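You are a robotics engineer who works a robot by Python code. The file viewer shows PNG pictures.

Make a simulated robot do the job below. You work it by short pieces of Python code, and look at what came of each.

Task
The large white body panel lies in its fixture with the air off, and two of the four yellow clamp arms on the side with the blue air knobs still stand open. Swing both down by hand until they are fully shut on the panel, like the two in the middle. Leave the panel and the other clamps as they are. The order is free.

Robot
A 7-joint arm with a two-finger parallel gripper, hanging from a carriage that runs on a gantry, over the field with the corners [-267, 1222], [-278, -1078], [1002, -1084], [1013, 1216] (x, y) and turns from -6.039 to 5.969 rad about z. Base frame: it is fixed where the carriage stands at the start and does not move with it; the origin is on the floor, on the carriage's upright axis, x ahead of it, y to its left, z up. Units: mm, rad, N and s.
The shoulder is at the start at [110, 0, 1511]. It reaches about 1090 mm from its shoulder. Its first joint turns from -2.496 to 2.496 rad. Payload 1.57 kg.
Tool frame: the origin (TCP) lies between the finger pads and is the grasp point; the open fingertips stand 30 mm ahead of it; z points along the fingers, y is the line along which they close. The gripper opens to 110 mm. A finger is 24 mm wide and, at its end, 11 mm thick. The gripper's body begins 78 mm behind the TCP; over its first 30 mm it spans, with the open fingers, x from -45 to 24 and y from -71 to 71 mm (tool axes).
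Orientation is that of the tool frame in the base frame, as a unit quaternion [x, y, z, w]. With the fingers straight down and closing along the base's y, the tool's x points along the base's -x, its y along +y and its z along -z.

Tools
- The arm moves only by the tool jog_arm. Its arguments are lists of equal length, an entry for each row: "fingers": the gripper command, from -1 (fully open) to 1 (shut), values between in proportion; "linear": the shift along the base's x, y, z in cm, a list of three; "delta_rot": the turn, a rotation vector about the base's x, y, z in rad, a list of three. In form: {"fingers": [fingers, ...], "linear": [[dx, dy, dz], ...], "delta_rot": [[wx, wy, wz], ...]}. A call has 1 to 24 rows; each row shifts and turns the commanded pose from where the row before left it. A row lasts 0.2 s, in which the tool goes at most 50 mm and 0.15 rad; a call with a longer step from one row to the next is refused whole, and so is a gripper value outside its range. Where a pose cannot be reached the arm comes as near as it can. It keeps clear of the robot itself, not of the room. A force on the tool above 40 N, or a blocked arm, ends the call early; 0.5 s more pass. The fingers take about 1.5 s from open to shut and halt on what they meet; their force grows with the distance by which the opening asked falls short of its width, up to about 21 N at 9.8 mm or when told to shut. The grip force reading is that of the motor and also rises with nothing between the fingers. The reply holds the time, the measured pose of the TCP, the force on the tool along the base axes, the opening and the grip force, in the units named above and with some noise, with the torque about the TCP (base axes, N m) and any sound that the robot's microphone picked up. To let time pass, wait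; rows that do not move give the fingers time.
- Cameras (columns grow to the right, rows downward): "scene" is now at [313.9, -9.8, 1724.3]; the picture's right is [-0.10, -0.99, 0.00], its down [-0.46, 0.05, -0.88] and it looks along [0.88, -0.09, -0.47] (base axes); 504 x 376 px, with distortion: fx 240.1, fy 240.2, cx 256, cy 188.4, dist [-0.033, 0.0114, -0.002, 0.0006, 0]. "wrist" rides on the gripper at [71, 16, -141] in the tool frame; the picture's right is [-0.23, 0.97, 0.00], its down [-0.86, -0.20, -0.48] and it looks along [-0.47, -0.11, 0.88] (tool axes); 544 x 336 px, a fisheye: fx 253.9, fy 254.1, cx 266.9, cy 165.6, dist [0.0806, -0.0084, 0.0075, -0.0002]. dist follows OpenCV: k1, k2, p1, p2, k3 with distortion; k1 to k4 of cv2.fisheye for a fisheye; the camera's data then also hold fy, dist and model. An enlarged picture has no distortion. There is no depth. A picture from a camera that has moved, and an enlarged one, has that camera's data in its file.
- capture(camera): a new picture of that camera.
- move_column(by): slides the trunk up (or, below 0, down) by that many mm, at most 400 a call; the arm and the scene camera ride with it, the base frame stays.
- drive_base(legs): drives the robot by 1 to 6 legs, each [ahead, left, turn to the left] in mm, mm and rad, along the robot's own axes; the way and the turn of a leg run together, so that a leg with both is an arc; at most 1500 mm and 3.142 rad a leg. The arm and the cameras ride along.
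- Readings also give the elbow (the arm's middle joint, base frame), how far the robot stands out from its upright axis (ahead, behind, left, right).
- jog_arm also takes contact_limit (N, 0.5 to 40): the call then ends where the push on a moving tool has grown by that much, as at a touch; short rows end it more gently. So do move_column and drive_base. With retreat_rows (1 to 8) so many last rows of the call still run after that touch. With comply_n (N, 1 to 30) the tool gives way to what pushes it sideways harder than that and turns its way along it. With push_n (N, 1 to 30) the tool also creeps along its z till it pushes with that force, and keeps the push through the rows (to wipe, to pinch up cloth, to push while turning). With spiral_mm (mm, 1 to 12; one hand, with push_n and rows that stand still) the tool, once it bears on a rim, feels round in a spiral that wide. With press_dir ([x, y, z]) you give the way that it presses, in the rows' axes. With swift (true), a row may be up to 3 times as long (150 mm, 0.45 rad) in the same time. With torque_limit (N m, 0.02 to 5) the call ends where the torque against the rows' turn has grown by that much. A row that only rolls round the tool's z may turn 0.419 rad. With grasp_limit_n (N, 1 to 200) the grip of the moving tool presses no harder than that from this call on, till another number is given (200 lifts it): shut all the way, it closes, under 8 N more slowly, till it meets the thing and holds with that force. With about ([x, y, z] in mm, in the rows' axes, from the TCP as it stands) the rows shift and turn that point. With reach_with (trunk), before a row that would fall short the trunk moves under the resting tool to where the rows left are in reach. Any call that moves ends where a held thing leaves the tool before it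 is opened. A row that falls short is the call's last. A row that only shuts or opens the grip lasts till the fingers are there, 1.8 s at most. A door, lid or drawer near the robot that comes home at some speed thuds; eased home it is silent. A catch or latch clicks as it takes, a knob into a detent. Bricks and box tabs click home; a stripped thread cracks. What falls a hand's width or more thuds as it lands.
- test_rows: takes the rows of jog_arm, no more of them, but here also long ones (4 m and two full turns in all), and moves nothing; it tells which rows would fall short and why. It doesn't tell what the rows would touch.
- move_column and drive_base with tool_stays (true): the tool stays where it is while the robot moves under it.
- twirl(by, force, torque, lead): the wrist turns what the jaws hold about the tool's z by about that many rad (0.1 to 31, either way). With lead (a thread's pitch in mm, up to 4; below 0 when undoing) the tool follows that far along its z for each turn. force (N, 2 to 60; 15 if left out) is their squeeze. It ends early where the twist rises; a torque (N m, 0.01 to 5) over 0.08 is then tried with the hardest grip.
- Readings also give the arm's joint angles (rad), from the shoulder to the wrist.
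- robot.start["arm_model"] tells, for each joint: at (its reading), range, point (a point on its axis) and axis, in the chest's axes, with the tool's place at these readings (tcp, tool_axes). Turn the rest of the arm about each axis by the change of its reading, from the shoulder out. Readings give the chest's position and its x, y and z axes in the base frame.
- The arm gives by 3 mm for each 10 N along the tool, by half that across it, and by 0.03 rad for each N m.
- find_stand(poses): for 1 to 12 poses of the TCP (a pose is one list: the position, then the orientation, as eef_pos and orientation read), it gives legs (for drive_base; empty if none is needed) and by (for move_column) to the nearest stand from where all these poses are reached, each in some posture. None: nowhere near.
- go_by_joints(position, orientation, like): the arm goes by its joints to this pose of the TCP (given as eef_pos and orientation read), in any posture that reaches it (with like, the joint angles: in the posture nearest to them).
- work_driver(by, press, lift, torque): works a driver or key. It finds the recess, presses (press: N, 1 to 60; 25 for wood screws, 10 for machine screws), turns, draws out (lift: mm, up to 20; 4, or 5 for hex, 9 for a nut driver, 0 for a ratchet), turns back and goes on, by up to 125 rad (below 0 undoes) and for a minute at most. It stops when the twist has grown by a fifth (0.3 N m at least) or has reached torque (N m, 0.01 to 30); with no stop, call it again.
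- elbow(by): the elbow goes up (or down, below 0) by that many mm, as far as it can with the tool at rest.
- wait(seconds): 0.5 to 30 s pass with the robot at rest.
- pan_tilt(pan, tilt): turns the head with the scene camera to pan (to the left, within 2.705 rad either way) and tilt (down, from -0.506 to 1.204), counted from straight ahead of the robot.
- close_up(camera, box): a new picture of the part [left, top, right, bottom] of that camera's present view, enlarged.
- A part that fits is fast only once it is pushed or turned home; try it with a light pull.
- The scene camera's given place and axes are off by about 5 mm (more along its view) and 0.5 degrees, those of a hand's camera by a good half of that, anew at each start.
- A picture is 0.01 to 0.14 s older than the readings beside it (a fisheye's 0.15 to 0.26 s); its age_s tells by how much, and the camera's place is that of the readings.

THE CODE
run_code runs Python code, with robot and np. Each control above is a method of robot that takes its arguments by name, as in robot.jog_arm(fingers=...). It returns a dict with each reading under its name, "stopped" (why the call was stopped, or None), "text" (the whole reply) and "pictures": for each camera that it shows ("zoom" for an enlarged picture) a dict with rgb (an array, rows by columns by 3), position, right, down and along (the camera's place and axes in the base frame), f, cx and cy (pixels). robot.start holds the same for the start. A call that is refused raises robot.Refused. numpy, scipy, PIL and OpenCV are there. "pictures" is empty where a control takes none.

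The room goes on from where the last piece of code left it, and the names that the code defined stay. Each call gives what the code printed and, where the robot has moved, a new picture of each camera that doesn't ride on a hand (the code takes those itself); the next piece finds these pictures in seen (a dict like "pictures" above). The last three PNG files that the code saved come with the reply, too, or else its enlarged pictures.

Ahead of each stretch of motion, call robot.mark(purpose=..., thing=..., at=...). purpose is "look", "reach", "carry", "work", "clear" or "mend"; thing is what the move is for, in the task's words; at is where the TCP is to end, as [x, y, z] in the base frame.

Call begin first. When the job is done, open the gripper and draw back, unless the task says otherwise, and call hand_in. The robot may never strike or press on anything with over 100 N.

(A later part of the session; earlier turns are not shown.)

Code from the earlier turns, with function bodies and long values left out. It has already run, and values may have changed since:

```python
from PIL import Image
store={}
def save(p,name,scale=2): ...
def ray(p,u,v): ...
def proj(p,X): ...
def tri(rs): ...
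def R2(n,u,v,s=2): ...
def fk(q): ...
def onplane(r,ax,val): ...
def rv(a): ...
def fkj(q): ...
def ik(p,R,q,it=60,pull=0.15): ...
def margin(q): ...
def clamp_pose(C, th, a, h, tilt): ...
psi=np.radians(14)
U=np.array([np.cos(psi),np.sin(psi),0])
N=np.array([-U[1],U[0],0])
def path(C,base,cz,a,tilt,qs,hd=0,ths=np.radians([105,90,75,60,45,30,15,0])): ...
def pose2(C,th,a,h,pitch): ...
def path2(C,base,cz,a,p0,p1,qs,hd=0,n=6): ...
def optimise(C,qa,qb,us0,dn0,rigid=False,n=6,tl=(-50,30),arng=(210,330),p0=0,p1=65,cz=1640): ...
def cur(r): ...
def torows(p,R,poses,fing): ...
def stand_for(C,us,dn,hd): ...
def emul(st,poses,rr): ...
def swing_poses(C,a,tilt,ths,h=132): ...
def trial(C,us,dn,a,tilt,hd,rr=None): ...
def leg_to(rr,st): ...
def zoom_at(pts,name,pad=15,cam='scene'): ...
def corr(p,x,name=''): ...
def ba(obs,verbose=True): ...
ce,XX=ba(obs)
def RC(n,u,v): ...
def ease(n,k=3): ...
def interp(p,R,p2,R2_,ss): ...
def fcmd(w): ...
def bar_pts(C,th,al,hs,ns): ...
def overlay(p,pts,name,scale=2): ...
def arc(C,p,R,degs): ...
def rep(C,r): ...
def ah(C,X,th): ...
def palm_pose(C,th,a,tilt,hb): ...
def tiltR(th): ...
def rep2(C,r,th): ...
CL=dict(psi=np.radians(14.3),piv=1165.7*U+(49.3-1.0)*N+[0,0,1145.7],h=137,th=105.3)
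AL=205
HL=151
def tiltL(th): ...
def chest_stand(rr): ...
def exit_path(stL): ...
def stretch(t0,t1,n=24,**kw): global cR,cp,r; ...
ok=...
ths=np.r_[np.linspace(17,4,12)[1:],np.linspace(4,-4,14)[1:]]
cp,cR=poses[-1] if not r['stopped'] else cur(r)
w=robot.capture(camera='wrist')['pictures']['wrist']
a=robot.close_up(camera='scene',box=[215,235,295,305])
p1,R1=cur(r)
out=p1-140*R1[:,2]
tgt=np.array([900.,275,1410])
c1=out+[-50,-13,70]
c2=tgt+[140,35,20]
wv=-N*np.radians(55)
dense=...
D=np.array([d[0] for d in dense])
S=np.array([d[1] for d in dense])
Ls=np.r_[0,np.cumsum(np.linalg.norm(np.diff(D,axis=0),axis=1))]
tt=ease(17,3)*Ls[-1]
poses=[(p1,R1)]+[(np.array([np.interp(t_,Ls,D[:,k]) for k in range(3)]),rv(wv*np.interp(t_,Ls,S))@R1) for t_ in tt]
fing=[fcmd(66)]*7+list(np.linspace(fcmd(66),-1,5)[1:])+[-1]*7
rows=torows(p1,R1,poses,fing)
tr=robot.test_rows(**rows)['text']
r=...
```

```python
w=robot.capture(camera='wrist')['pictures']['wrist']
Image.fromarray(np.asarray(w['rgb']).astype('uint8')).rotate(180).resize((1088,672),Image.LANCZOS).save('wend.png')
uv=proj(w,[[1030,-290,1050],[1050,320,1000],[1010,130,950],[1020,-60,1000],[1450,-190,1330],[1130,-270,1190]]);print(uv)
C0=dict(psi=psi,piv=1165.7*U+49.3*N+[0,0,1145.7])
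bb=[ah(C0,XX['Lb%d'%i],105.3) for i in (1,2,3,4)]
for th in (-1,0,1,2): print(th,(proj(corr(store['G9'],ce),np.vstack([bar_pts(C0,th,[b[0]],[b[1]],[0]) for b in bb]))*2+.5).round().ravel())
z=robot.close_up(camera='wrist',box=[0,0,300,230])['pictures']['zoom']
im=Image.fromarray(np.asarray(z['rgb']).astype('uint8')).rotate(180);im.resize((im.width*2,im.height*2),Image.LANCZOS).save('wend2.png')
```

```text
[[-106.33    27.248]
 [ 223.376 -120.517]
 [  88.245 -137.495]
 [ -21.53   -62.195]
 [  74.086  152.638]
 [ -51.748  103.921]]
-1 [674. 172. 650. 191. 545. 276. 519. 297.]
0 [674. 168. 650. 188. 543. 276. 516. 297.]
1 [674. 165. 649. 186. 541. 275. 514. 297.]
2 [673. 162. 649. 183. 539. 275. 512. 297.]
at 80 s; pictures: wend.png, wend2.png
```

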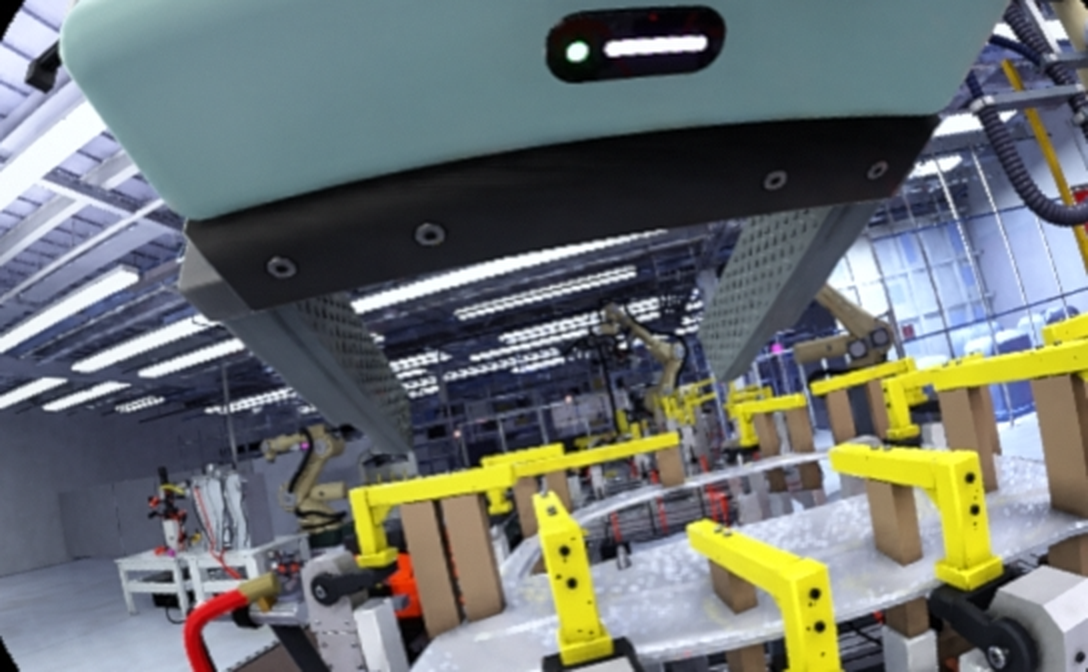

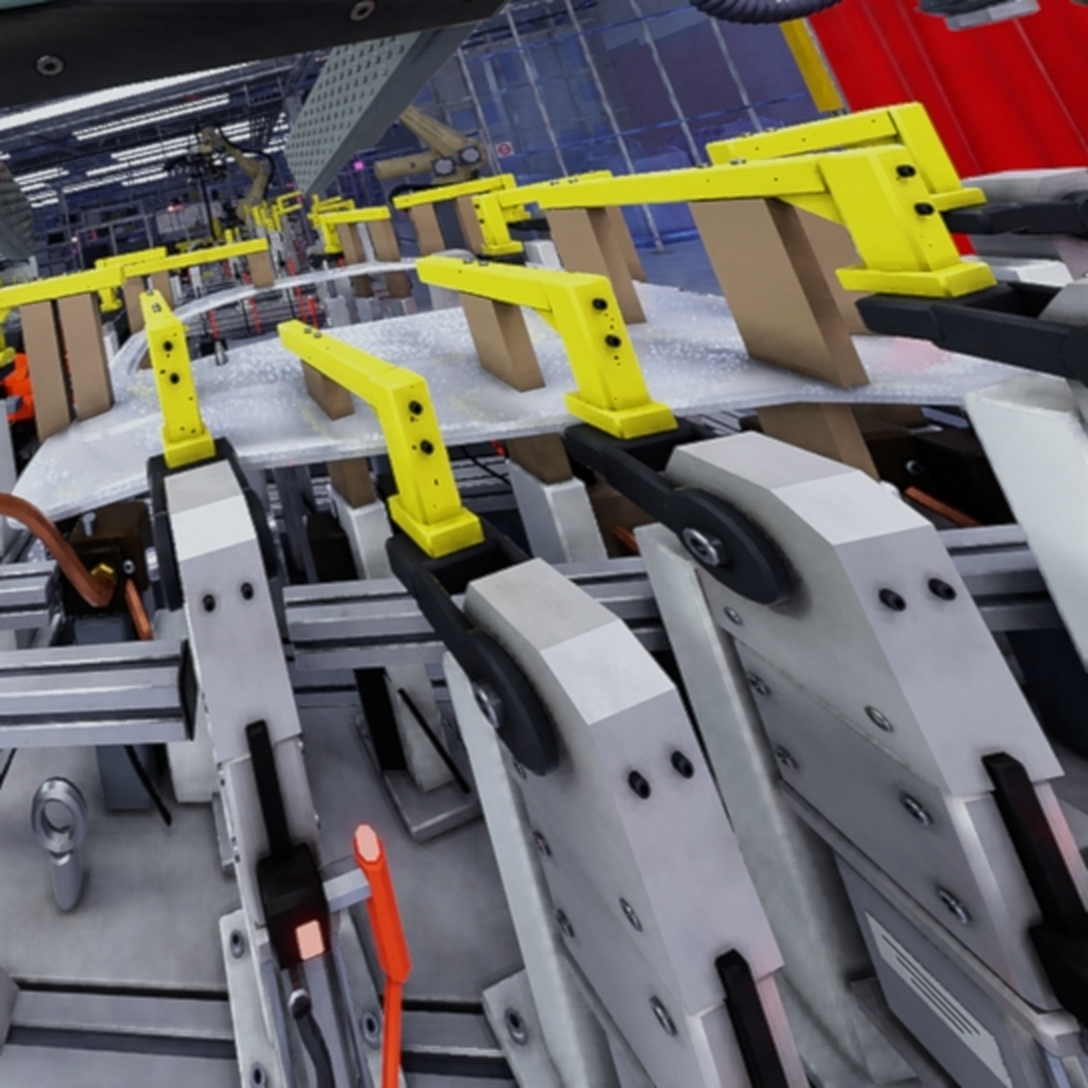

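Request:
hand_in()

```text
Handed in.
```

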